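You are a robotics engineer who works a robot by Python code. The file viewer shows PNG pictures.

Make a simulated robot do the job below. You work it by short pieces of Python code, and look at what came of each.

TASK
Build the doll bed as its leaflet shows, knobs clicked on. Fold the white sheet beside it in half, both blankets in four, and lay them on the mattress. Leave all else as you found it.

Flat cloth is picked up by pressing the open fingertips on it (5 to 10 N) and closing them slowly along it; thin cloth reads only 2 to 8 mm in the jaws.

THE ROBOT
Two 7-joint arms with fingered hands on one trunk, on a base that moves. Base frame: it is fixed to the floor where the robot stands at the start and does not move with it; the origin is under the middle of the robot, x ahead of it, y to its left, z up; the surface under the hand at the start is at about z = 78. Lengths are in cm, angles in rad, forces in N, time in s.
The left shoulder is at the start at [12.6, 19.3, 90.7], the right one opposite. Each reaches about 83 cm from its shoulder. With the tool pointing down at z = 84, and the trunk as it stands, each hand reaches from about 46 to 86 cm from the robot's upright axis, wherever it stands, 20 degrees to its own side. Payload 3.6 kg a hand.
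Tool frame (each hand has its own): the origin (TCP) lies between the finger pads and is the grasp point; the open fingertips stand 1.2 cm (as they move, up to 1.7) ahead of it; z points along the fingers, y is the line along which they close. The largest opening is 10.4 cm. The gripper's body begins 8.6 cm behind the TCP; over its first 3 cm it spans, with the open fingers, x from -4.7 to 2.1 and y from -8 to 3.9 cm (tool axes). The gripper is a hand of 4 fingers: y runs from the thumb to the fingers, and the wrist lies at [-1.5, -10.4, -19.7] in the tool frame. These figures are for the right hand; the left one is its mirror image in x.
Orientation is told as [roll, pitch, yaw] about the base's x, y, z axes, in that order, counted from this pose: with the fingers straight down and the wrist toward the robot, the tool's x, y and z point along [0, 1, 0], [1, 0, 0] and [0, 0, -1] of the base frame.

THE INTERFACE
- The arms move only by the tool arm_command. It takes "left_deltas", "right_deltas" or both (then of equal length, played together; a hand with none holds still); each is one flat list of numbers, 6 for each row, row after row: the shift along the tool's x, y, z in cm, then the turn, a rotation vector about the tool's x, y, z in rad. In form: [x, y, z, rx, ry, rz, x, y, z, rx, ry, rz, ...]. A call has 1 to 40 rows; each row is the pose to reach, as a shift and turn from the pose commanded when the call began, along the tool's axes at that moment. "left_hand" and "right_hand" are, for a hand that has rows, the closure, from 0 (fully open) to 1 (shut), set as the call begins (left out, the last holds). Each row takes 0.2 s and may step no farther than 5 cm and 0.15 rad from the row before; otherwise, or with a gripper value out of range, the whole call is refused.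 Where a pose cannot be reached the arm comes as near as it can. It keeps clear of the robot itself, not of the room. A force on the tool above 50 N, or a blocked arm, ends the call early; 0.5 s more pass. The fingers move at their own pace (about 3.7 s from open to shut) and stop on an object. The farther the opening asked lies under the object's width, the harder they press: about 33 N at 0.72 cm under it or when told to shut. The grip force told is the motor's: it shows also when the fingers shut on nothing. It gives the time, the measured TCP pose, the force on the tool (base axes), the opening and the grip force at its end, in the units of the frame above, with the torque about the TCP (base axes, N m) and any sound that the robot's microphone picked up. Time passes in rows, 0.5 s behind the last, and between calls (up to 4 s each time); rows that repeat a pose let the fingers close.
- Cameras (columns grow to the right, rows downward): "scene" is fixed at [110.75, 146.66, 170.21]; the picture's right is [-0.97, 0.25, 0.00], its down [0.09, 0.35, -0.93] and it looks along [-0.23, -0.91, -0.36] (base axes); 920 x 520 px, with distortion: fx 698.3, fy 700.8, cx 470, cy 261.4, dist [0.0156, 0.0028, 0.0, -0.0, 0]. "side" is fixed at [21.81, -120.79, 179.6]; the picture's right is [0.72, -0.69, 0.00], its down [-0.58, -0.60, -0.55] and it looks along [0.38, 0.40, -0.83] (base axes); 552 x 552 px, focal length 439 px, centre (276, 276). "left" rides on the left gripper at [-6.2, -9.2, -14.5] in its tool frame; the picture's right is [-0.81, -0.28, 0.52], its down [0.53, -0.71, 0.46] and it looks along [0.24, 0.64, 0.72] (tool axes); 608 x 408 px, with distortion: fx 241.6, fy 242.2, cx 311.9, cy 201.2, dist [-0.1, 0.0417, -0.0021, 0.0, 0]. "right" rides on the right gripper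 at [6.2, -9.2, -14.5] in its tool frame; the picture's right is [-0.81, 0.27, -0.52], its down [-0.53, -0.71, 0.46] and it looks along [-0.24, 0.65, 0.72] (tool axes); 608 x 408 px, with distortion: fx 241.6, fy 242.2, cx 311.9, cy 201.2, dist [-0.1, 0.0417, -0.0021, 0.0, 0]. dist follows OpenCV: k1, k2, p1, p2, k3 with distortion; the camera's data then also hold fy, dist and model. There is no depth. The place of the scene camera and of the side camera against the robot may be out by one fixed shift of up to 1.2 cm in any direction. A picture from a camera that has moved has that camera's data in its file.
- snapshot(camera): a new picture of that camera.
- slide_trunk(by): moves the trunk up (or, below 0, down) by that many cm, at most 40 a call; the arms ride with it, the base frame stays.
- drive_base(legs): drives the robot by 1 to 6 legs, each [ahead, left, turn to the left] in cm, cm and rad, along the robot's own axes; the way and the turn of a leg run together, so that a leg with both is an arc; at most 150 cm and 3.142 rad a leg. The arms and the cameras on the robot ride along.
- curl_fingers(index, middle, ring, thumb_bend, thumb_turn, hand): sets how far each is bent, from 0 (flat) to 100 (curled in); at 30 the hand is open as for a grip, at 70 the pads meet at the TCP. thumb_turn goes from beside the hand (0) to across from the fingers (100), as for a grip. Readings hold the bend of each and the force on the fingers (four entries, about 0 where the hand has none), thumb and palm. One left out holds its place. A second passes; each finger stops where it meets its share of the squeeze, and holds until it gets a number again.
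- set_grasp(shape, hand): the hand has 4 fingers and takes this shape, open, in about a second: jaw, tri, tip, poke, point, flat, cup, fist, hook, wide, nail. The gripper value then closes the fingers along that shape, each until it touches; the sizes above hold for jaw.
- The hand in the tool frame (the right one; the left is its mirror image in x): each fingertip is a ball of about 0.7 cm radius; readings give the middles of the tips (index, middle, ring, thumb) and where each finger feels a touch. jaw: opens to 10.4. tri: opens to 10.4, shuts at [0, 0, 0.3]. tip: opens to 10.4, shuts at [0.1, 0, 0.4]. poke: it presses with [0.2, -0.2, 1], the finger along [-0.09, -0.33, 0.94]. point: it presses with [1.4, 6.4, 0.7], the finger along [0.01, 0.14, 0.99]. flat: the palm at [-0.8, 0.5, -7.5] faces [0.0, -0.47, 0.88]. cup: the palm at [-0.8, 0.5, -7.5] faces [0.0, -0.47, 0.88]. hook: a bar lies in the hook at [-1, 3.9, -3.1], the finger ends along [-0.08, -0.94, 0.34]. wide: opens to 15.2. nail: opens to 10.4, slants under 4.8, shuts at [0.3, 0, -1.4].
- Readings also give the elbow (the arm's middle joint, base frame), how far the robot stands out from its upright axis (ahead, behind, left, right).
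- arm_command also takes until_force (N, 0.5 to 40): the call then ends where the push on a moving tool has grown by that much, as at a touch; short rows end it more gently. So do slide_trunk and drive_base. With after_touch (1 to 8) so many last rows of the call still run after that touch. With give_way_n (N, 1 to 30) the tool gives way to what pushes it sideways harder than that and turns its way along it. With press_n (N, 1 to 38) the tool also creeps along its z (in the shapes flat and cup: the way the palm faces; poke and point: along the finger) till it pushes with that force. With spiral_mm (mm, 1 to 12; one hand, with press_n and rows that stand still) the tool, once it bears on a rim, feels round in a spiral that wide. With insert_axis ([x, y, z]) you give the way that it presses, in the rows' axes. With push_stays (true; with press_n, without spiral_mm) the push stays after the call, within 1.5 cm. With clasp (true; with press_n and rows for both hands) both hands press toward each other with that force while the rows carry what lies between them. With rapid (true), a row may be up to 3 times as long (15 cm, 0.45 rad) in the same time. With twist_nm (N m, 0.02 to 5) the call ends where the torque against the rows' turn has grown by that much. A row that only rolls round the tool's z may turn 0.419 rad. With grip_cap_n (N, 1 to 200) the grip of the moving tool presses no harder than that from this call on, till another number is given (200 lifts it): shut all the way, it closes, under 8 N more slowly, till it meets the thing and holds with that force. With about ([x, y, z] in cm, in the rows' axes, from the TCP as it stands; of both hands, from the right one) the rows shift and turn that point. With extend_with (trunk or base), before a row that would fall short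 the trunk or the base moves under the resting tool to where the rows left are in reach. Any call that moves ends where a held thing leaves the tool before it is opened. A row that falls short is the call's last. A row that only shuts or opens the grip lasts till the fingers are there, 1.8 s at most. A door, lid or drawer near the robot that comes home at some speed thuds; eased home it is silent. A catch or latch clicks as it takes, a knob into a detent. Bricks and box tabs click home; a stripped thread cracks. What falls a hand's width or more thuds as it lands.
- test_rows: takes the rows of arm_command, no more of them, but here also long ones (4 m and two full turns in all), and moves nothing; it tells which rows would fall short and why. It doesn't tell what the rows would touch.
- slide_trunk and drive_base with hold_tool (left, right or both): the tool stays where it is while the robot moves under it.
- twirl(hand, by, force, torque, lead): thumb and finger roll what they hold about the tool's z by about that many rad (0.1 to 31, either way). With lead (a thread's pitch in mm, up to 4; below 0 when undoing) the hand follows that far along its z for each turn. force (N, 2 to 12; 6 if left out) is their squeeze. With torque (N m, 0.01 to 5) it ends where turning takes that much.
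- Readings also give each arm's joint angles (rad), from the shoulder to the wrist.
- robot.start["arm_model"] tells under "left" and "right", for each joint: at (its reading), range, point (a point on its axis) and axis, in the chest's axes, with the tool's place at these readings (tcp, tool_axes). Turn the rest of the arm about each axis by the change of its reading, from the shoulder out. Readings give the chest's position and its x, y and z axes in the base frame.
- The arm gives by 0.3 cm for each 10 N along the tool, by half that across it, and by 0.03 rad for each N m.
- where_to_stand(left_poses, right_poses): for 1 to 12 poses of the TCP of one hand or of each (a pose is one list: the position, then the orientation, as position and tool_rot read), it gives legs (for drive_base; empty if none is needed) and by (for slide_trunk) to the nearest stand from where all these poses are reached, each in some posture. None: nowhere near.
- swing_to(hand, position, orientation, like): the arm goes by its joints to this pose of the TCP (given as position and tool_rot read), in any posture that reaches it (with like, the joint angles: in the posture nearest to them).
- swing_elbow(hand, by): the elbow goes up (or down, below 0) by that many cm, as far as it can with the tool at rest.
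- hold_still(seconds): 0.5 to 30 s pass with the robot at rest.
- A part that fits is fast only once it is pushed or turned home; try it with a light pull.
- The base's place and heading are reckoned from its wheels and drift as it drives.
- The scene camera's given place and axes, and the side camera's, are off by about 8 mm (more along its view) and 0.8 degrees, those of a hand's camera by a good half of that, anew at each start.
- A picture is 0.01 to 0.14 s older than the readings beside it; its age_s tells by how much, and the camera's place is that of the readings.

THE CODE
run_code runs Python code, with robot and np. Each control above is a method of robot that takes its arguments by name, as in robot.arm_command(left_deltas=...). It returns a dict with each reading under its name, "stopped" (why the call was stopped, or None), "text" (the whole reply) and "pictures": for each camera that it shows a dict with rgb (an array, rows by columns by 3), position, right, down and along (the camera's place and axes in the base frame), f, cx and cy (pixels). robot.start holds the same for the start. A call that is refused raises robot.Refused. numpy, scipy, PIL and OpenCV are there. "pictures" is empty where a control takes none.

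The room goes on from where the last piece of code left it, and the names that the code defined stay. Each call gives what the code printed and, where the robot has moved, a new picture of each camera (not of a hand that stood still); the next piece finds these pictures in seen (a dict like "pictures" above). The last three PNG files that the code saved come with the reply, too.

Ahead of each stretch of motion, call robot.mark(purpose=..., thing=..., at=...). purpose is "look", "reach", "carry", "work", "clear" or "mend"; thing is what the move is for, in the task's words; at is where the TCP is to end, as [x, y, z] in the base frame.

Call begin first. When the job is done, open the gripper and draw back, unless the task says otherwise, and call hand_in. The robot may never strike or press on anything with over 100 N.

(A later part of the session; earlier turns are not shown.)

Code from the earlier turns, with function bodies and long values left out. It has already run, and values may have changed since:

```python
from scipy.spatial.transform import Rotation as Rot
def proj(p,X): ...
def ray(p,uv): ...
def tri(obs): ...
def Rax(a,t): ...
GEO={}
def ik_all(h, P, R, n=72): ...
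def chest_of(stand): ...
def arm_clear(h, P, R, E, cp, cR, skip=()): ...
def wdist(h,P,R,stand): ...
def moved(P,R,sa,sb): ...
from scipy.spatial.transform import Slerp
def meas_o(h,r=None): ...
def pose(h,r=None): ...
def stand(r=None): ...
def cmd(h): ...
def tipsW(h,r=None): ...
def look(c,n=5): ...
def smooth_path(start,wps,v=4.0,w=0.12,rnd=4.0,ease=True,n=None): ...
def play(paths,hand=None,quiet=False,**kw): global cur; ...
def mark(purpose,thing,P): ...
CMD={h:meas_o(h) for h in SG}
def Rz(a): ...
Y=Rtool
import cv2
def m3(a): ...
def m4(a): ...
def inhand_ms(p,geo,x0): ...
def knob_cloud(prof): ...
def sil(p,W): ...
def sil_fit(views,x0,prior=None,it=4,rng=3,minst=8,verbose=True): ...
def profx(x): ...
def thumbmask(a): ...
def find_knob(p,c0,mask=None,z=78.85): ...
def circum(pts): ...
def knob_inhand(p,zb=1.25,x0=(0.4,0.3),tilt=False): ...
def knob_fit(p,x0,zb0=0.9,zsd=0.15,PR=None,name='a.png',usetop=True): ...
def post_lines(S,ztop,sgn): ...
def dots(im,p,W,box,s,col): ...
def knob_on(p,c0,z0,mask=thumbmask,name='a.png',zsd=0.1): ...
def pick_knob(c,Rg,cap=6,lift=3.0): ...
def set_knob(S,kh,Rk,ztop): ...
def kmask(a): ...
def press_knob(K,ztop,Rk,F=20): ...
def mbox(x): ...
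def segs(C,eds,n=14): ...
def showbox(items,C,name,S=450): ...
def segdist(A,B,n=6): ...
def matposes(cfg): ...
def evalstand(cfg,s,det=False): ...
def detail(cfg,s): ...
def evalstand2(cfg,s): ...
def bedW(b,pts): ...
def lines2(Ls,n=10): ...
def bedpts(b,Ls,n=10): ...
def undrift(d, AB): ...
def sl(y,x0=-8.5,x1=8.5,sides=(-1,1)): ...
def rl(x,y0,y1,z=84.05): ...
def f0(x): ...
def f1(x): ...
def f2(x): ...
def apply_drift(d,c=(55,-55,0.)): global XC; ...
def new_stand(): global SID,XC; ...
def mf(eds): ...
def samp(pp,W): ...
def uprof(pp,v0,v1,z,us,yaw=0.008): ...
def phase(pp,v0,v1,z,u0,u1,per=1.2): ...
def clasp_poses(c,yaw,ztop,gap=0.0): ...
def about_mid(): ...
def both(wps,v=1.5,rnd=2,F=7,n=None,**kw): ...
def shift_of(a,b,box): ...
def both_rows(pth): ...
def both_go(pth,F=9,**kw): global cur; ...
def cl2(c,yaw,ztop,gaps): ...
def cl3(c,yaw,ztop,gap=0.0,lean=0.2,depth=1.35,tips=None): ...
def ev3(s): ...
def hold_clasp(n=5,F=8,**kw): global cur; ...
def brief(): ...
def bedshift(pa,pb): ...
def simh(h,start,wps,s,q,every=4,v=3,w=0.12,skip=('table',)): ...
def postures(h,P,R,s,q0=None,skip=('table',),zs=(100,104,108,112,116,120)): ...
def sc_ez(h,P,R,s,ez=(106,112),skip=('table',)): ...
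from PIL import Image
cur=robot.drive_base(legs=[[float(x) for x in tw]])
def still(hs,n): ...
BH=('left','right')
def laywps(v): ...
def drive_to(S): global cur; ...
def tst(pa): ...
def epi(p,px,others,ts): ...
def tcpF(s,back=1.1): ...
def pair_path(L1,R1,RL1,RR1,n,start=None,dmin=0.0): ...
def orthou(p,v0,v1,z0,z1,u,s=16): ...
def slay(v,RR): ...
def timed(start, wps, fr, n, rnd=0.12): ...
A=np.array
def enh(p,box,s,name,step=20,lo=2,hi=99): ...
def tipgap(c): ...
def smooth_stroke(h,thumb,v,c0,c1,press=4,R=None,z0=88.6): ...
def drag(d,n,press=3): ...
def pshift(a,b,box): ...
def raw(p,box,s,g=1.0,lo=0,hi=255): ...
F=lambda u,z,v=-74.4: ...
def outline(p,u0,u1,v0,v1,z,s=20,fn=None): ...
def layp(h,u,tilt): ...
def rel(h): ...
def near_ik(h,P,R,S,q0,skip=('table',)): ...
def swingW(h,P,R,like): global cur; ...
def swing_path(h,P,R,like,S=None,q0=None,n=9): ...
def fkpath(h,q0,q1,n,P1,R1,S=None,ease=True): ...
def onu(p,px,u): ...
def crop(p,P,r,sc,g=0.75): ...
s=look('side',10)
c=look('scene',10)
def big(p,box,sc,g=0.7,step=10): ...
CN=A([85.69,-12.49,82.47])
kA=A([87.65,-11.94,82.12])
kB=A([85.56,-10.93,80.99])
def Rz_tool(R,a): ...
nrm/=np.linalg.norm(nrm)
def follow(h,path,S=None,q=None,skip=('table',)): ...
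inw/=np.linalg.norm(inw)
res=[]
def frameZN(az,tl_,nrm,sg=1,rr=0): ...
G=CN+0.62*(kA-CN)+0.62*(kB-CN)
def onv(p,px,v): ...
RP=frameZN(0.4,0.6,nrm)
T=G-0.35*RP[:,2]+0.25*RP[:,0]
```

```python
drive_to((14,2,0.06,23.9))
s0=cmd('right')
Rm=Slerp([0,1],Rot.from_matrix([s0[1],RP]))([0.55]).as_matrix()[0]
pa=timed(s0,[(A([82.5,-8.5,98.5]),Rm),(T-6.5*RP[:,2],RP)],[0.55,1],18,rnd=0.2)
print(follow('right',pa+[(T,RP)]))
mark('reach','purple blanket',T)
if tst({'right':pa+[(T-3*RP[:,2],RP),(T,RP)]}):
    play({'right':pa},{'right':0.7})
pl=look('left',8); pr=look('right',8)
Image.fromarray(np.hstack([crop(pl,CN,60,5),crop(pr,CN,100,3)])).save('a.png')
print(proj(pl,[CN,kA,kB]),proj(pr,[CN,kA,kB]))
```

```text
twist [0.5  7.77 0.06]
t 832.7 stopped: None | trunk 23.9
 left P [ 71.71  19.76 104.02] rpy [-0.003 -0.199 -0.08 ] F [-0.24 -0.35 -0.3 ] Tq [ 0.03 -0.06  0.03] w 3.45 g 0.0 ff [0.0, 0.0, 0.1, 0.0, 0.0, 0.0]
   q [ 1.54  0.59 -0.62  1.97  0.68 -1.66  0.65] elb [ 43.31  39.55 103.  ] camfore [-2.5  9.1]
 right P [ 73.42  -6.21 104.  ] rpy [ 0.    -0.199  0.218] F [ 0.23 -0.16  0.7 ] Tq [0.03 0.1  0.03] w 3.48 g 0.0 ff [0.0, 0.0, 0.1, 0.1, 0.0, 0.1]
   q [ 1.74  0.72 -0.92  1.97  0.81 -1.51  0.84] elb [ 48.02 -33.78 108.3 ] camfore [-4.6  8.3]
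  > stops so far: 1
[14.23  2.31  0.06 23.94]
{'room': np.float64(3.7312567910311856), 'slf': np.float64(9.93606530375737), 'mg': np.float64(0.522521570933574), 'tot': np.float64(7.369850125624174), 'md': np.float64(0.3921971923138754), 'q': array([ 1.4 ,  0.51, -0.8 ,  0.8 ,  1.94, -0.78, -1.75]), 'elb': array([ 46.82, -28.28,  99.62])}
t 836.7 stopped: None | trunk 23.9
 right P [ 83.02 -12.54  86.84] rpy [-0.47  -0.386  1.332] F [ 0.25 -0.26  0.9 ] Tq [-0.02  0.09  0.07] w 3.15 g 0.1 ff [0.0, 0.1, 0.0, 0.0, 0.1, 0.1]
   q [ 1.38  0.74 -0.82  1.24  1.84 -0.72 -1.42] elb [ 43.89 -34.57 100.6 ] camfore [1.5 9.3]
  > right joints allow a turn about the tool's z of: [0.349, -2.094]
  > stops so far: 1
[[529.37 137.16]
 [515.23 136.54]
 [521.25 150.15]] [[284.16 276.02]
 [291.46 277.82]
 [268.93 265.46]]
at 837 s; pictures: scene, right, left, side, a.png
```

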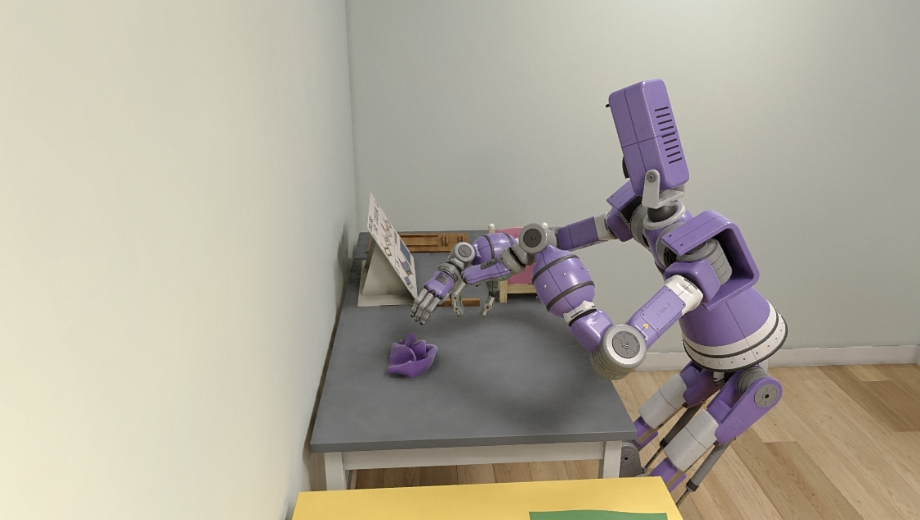

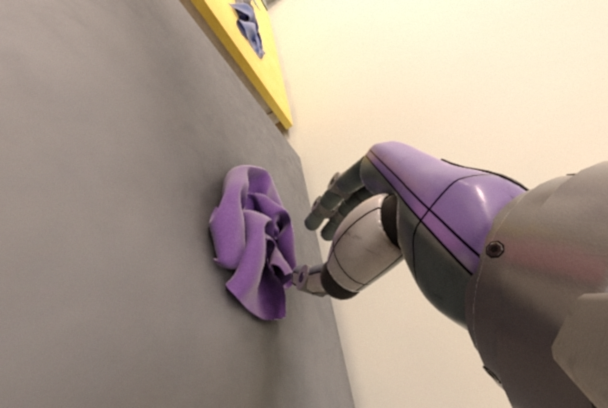

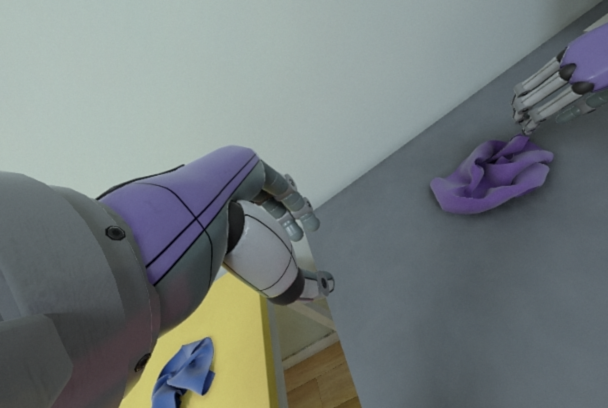

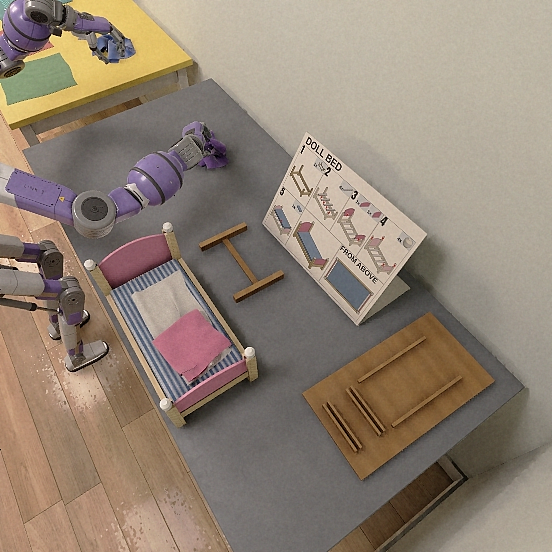

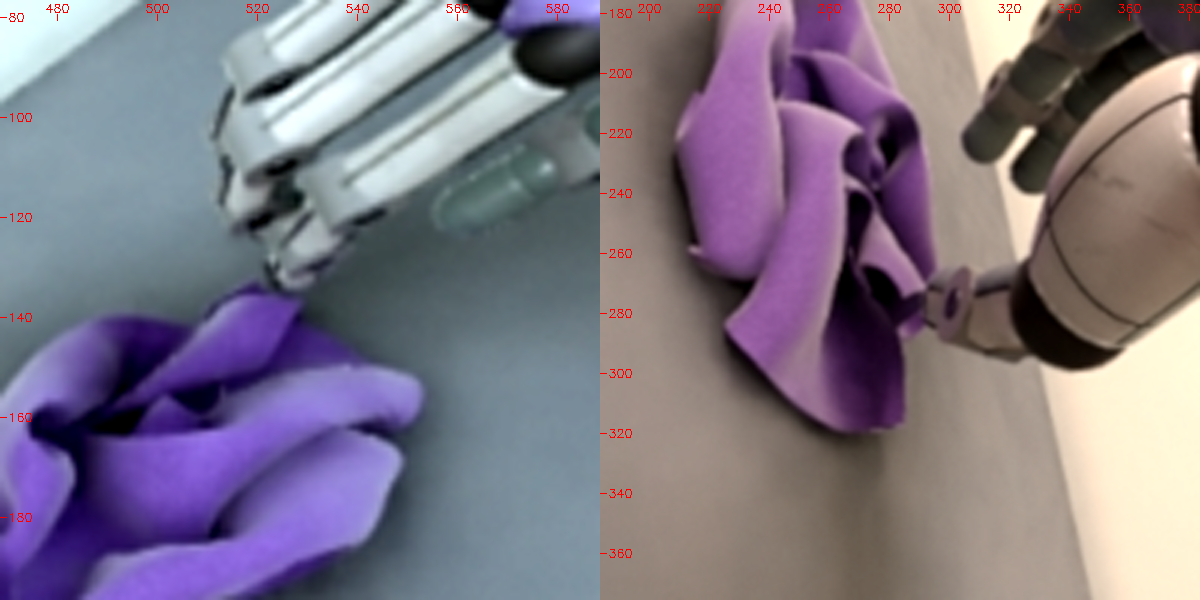

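```python
pr=look('right',12)
im=big(pr,(235,215,325,325),9)
tp=tipsW('right')+6.5*RP[:,2]
for P_,col in [(CN,(0,255,0)),(kA,(0,255,0)),(kB,(0,255,0)),(G,(255,255,0)),(tp[0],(255,0,0)),(tp[1],(255,0,0)),(tp[3],(0,0,255))]:
    x,y=proj(pr,[P_])[0]; cv2.drawMarker(im,(int((x-235+.5)*9),int((y-215+.5)*9)),col,cv2.MARKER_CROSS,11,1)
Image.fromarray(im).save('a.png'); print(tp)
```

```text
[[ 86.6   -8.72  81.73]
 [ 88.04  -9.42  82.43]
 [ 89.27 -10.1   83.55]
 [ 86.04 -13.17  80.39]]
at 837 s; pictures: a.png
```

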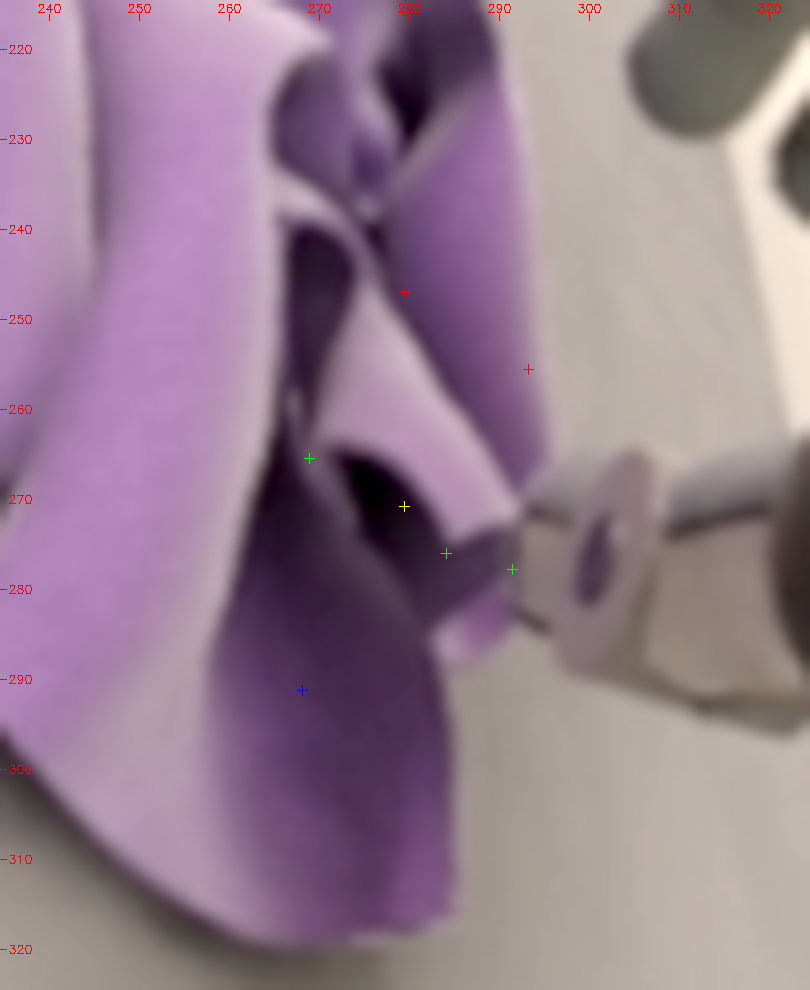

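```python
CMD['right']=meas_o('right')
T1=A([86.55,-11.55,81.8])
pa=timed(cmd('right'),[(T1-3*RP[:,2]+A([0,-0.7,0]),RP),(T1+A([0,-0.55,0]),RP)],[0.5,1],8)
play({'right':pa},{'right':0.77})
print(tipsW('right'))
pl=look('left',6); pr=look('right',8)
Image.fromarray(np.hstack([big(pr,(250,195,350,305),7),cv2.resize(crop(pl,CN,50,7),(770,770))])).save('a.png')
```

```text
t 839.3 stopped: None | trunk 23.9
 right P [ 86.52 -12.23  81.87] rpy [-0.47  -0.386  1.344] F [0.34 0.36 1.1 ] Tq [-0.08  0.12  0.03] w 2.16 g 0.1 ff [0.0, 0.0, 0.0, 0.1, 0.0, 0.1]
   q [ 1.42  0.53 -0.74  0.83  1.91 -0.82 -1.74] elb [ 46.91 -29.    99.3 ] camfore [1.9 9.3]
  > right joints allow a turn about the tool's z of: [0.524, -0.349]
  > stops so far: 1
[[ 86.61 -10.23  82.01]
 [ 88.03 -10.85  82.79]
 [ 89.2  -11.45  83.8 ]
 [ 86.33 -13.97  80.87]]
at 839 s; pictures: scene, right, side, a.png
```

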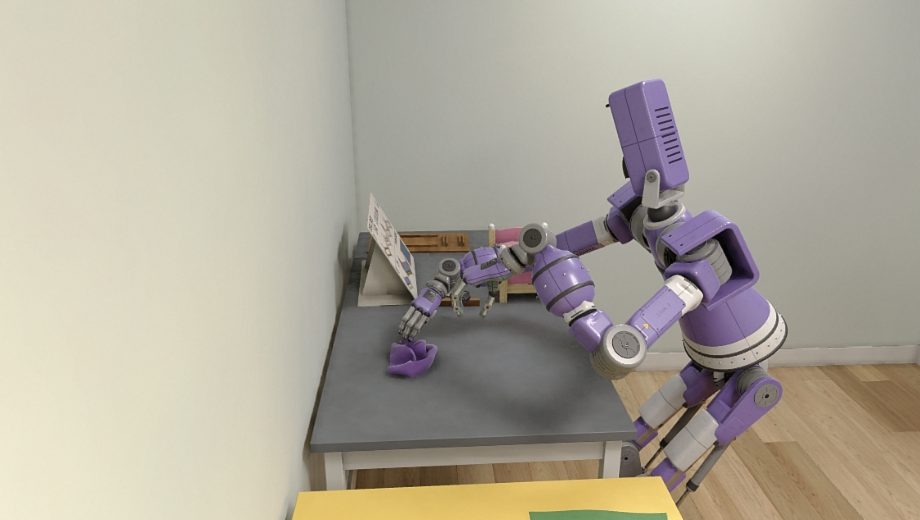

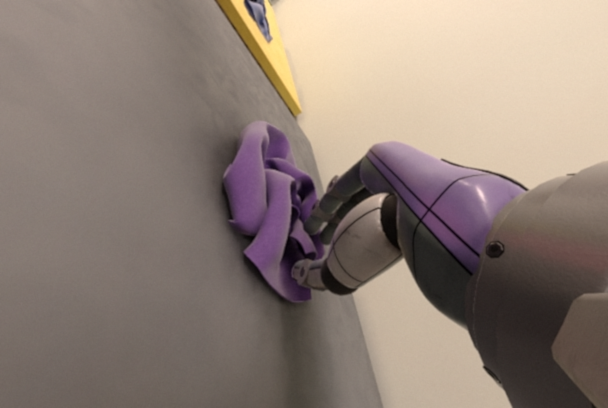

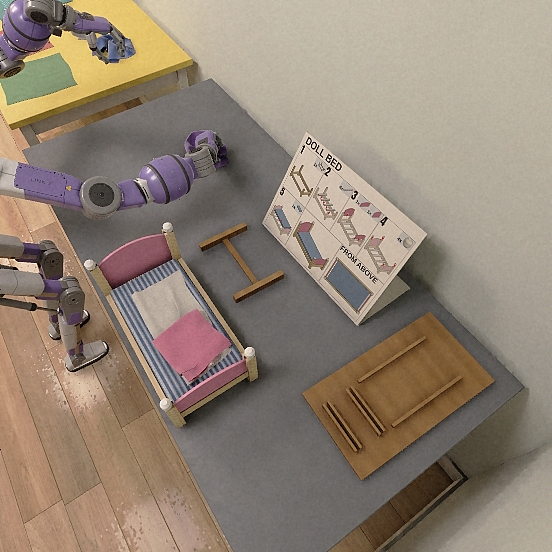

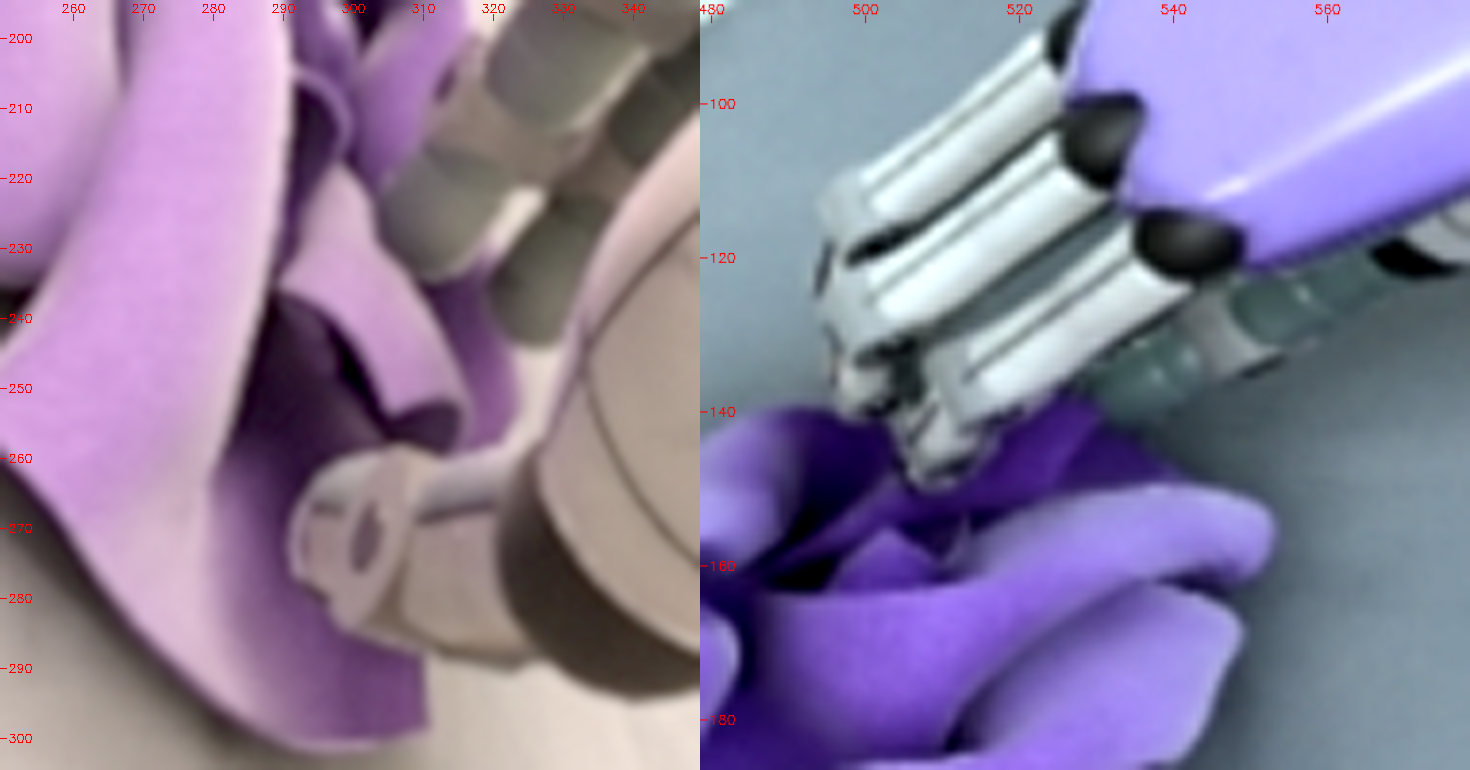

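```python
print(tri([(pl,(530.5,141)),(pr,(305,254))]))
CMD['right']=meas_o('right'); P,R=cmd('right')
pa=[(P+A([0.0,dv,dz]),R) for dv,dz in [(0.25,-0.15),(0.55,-0.35),(0.85,-0.45),(1.1,-0.45),(1.25,-0.4),(1.3,-0.35),(1.3,-0.35),(1.3,-0.35),(1.3,-0.35)]]
if tst({'right':pa}): play({'right':pa},{'right':1.0},grip_cap_n=10)
print(tipsW('right'))
pl=look('left',6); pr=look('right',8)
Image.fromarray(np.hstack([big(pr,(250,195,350,305),7),cv2.resize(crop(pl,CN,50,7),(770,770))])).save('a.png')
```

```text
(array([ 85.83, -12.82,  81.37]), [array([-0.1, -0.3]), array([-0.7, -0.2])])
t 841.2 stopped: None | trunk 23.9
 right P [ 86.51 -10.99  81.49] rpy [-0.47  -0.387  1.344] F [0.18 0.13 0.8 ] Tq [-0.05  0.08  0.03] w 0.00 g 10.0 ff [0.0, 0.1, 0.0, 0.1, 0.0, 0.0]
   q [ 1.41  0.52 -0.75  0.84  1.89 -0.8  -1.72] elb [ 46.93 -28.49  99.  ] camfore [1.8 9.3]
  > left_mean force: [-0.46, -0.33, -0.34]
  > right_mean force: [0.28, 0.07, 0.84]
  > right joints allow a turn about the tool's z of: [0.524, -0.349]
  > stops so far: 1
[[ 86.26 -10.36  81.06]
 [ 87.73 -11.21  81.59]
 [ 88.88 -12.02  82.56]
 [ 86.61 -11.71  80.89]]
at 841 s; pictures: scene, right, side, a.png
```

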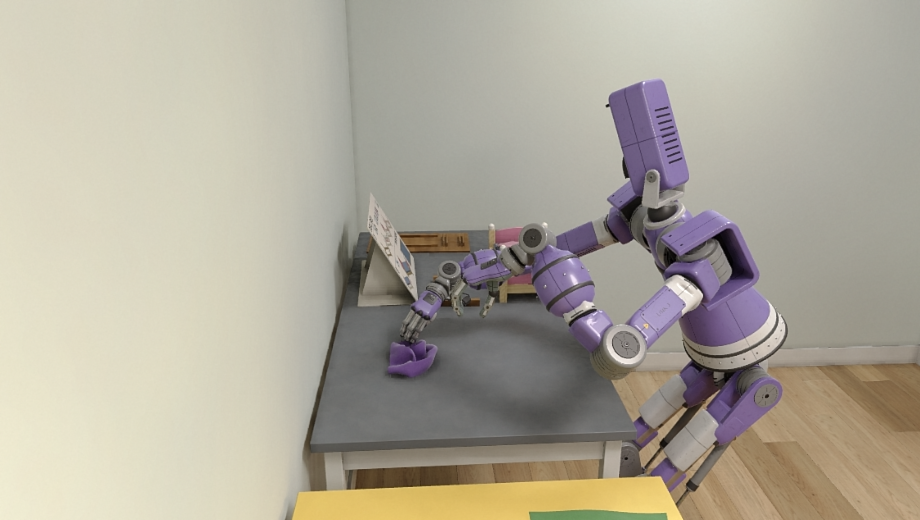

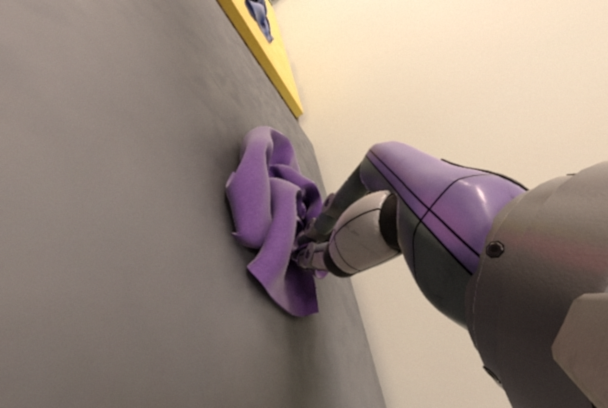

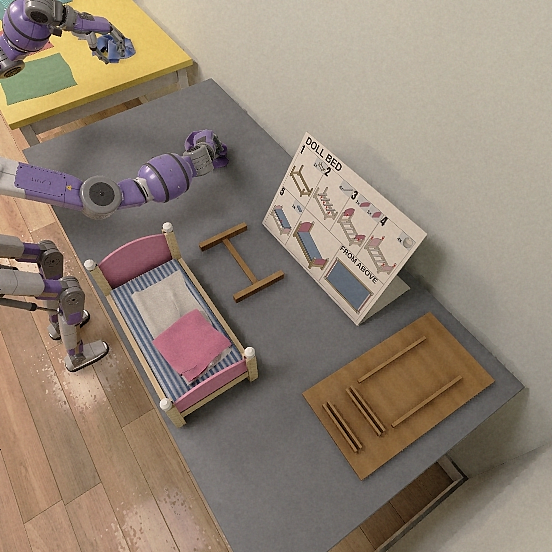

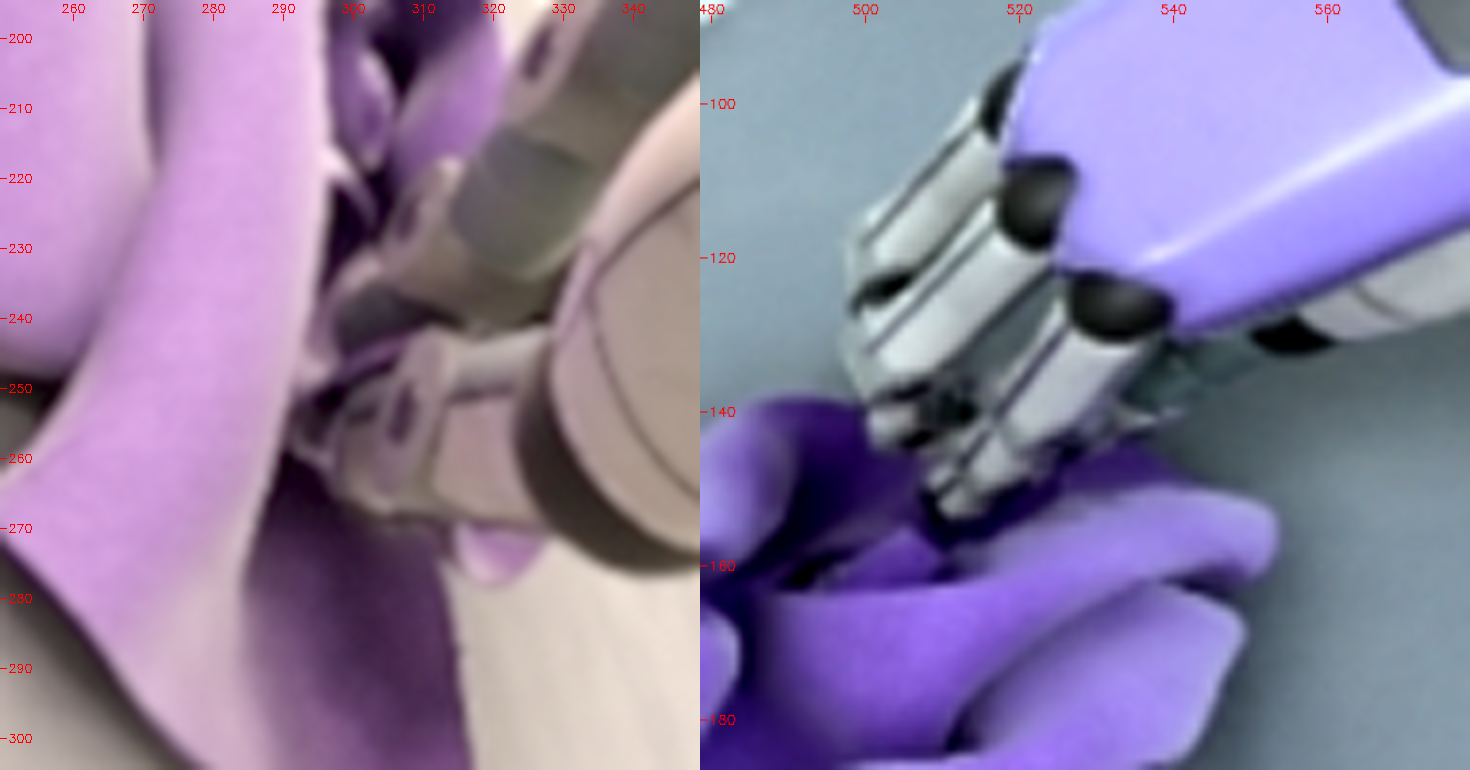

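```python
CMD['right']=meas_o('right'); P,R=cmd('right')
mark('work','purple blanket',[68,-4,119])
RH=Rz(0.3)@Y(0,0.5)
sl=Slerp([0,1],Rot.from_matrix([R,RH]))
pa=timed((P,R),[(P+A([-0.3,0.2,4]),R),(A([84,-8.5,95.]),sl([0.3]).as_matrix()[0])],[0.35,1],10)
print(follow('right',pa))
if tst({'right':pa}): play({'right':pa})
look('scene',1)
pl=look('left',6); pr=look('right',6); c=look('scene',4)
Image.fromarray(np.hstack([big(pr,(180,180,350,330),4,step=20),crop(pl,[85,-8,87],75,4)])).save('a.png')
Image.fromarray(crop(c,[85,-8,87],50,6)).save('b.png')
```

```text
{'room': np.float64(4.932694837654932), 'slf': np.float64(9.8398845536815), 'mg': np.float64(0.7749360989322134), 'tot': np.float64(3.1634702390741714), 'md': np.float64(0.17729226241786966), 'q': array([ 1.49,  0.75, -0.92,  1.44,  1.41, -0.61, -0.63]), 'elb': array([ 45.01, -34.69, 103.57])}
t 843.5 stopped: None | trunk 23.9
 right P [83.99 -8.46 95.04] rpy [-0.36  -0.464  1.049] F [ 0.12 -0.08  0.4 ] Tq [0.   0.05 0.04] w 0.00 g 9.3 ff [0.0, 0.0, 0.0, 0.1, 0.0, 0.0]
   q [ 1.57  0.8  -1.01  1.48  1.41 -0.55 -0.58] elb [ 45.37 -35.54 104.7 ] camfore [-1.1  9.4]
  > right joints allow a turn about the tool's z of: [0.0, -2.269]
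  > stops so far: 1
at 844 s; pictures: scene, right, side, a.png, b.png
```

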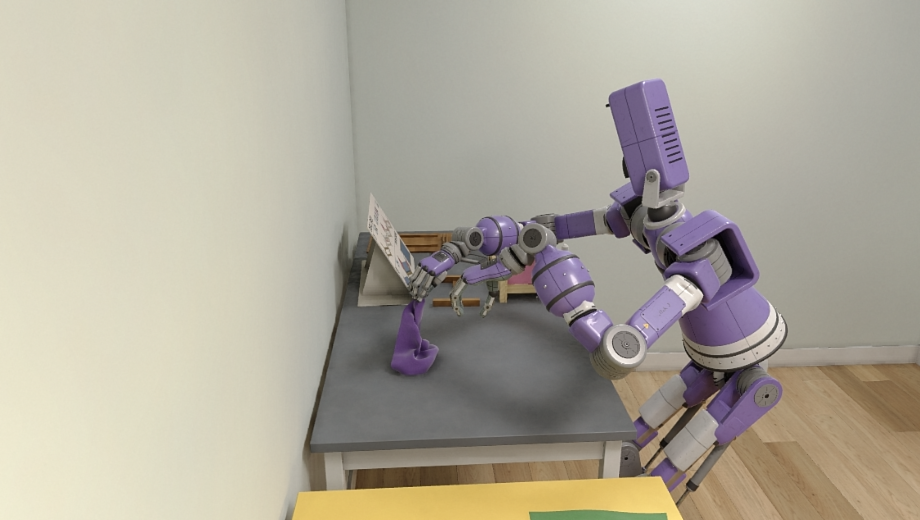

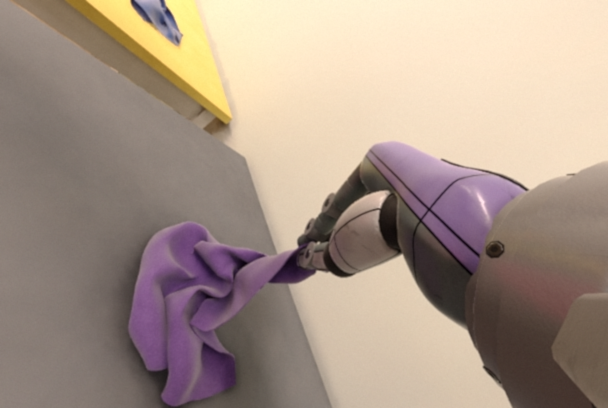

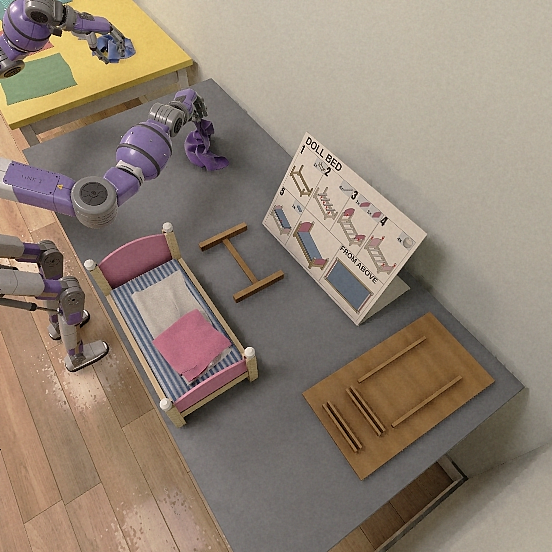

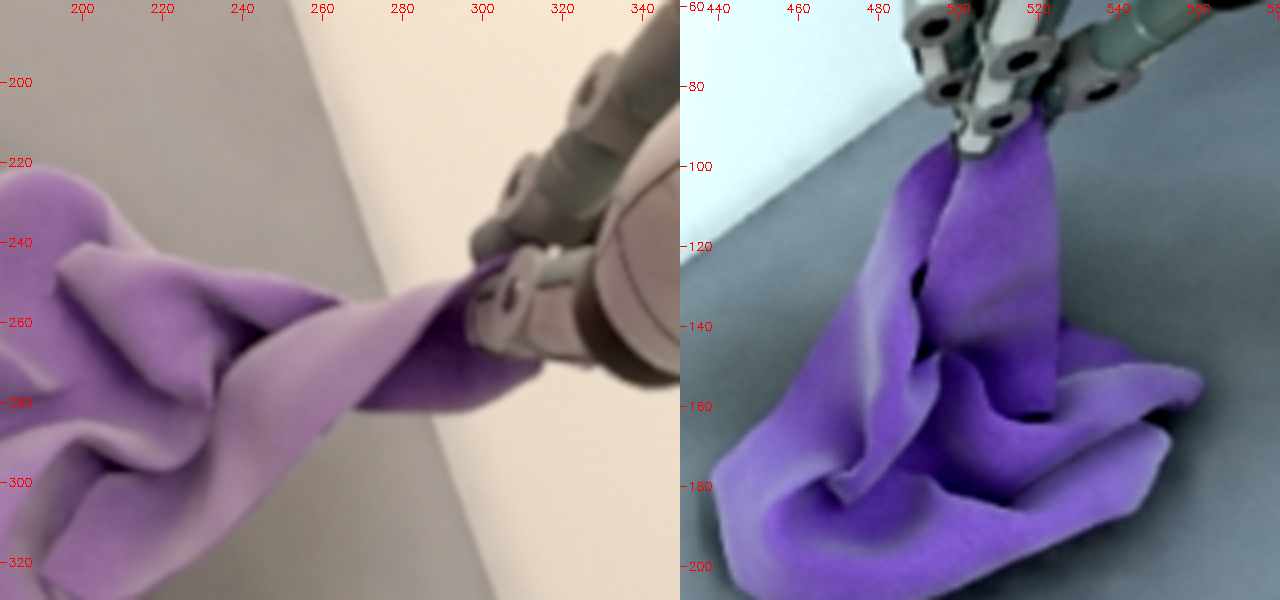

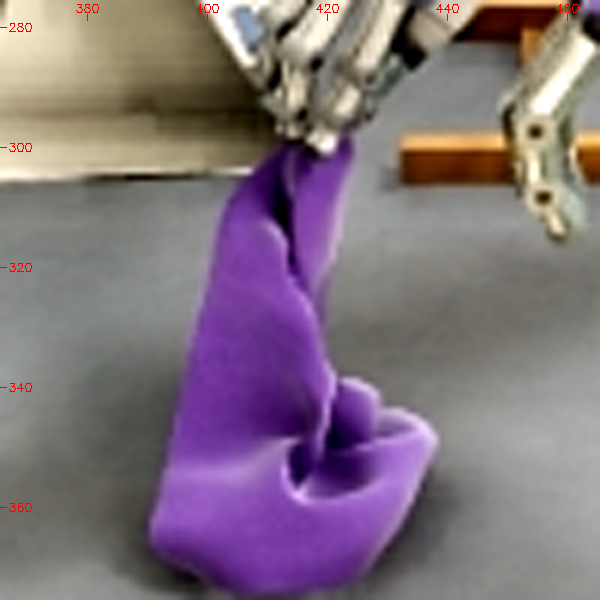

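```python
RH=Rz(0.35)@Y(0,0.55)
pa=timed(cmd('right'),[(A([81,-6,108.]),Slerp([0,1],Rot.from_matrix([cmd('right')[1],RH]))([0.6]).as_matrix()[0]),(A([75,-4,119.]),RH)],[0.5,1],14,rnd=0.2)
print(follow('right',pa))
if tst({'right':pa}): play({'right':pa})
look('scene',2); look('side',2)
pl=look('left',6); pr=look('right',6); c=look('scene',6); s=look('side',6)
Image.fromarray(np.hstack([crop(c,[75,-4,100],85,4),crop(s,[75,-4,100],68,5)])).save('a.png')
Image.fromarray(np.hstack([big(pl,(350,0,608,300),3,step=20),big(pr,(80,108,380,408),3,step=20)])).save('b.png')
```

```text
{'room': np.float64(5.590794193197533), 'slf': np.float64(11.66971191889862), 'mg': np.float64(0.5681461107504329), 'tot': np.float64(3.9594078570646145), 'md': np.float64(0.18656972949233097), 'q': array([ 1.9 ,  0.71, -0.85,  1.95,  0.81, -1.34,  0.74]), 'elb': array([ 48.45, -33.54, 113.24])}
t 847.0 stopped: None | trunk 23.9
 right P [ 74.96  -3.81 118.97] rpy [-0.002 -0.55   0.349] F [ 0.25 -0.26  0.6 ] Tq [0.02 0.12 0.06] w 0.00 g 10.3 ff [0.1, 0.0, 0.0, 0.0, 0.0, 0.1]
   q [ 1.92  0.7  -0.81  1.97  0.8  -1.38  0.74] elb [ 49.13 -33.19 112.7 ] camfore [-4.6  8.3]
  > right joints allow a turn about the tool's z of: [2.443, -3.316]
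  > stops so far: 1
at 852 s; pictures: scene, right, side, a.png, b.png
```

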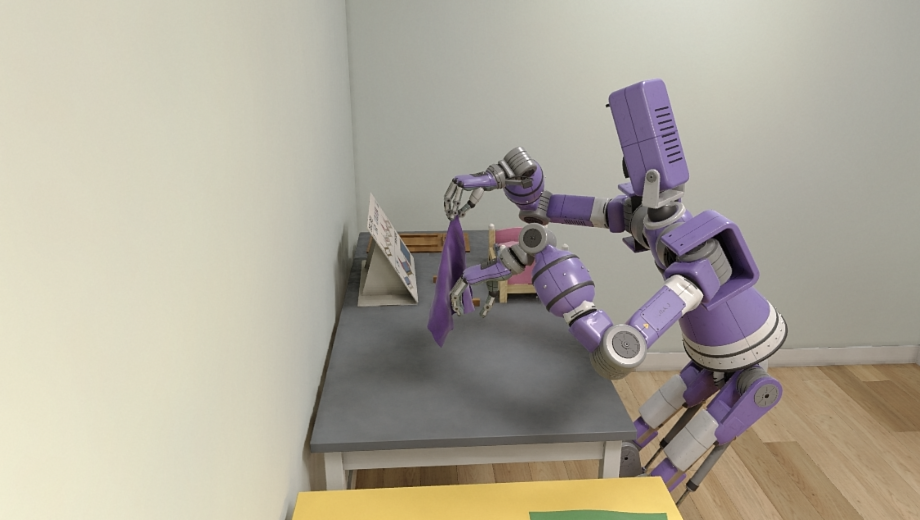

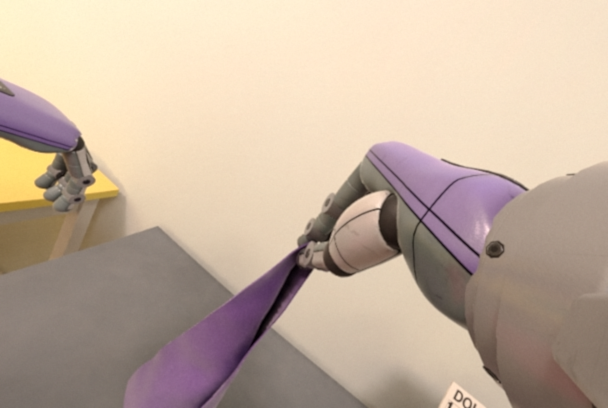

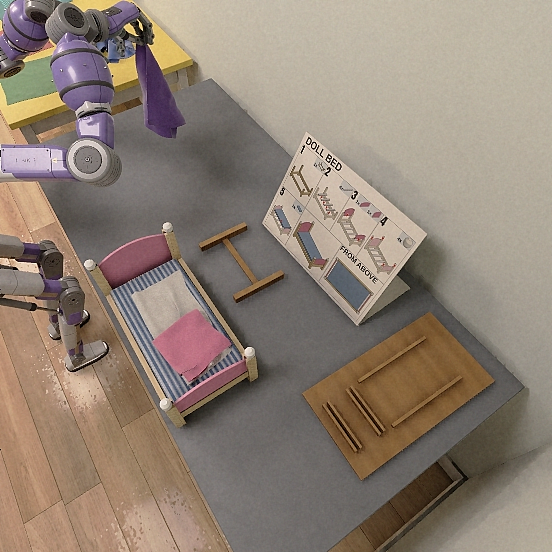

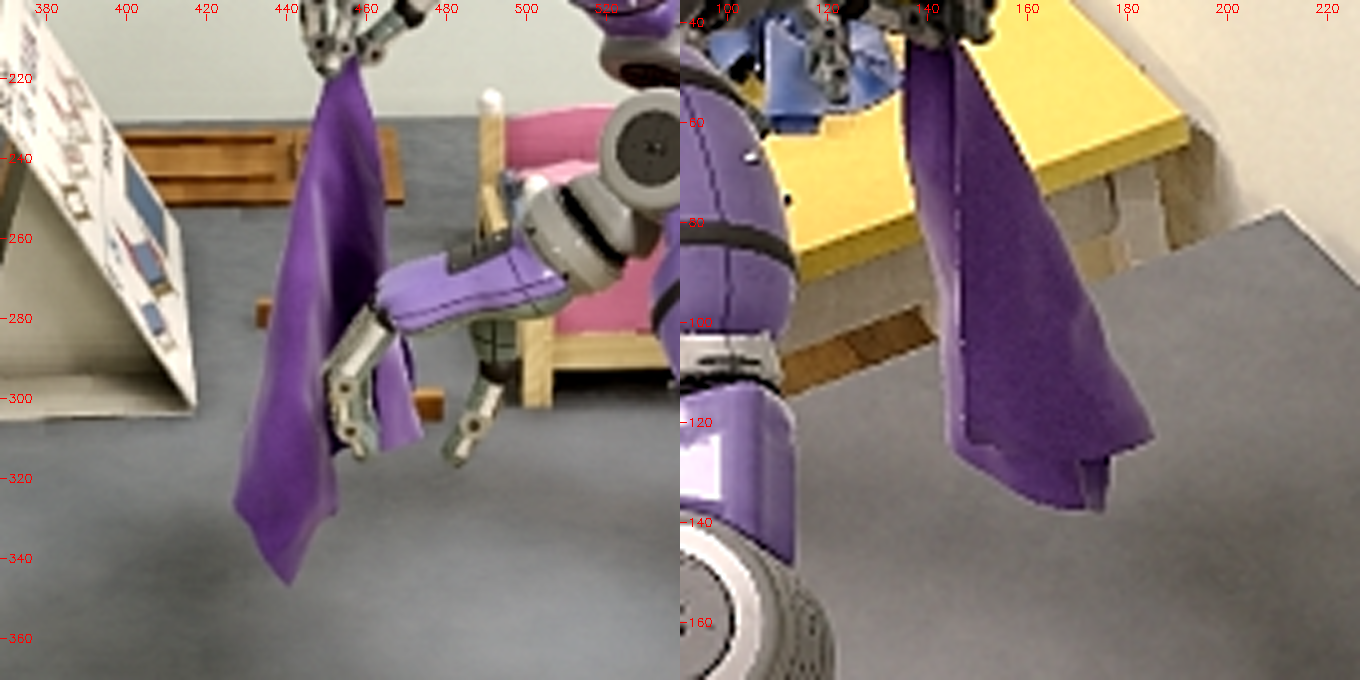

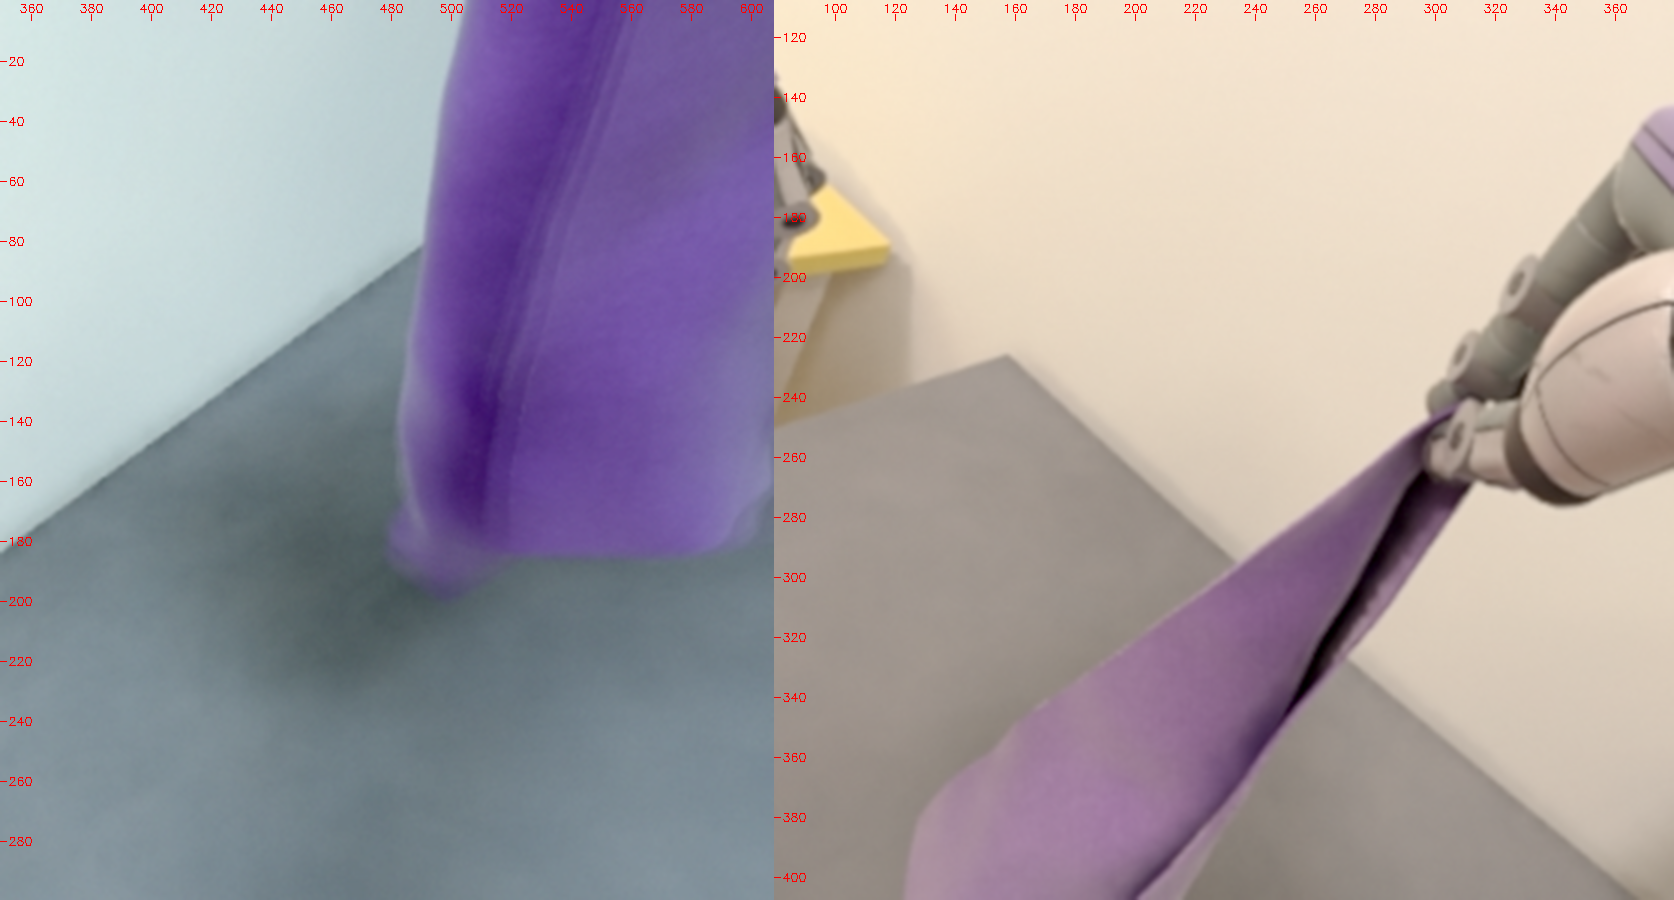

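```python
a1=look('left',1); a2=look('left',1); print(np.abs(a1['rgb'].astype(int)-a2['rgb'])[:200,480:].mean(),np.abs(a1['rgb'].astype(int)-a2['rgb'])[250:,400:].mean())
pl=look('left',6); pr=look('right',6); c=look('scene',8); s=look('side',8)
Image.fromarray(np.hstack([big(c,(415,205,495,355),6),big(s,(120,35,200,145),8)[:880].repeat(1,0)[np.linspace(0,879,900).astype(int)]])).save('a.png')
Image.fromarray(np.hstack([big(pl,(440,0,608,220),4,step=20),big(pr,(100,188,340,408),4,step=20)])).save('b.png')
```

```text
5.318828125 5.751693849399546
at 852 s; pictures: a.png, b.png
```

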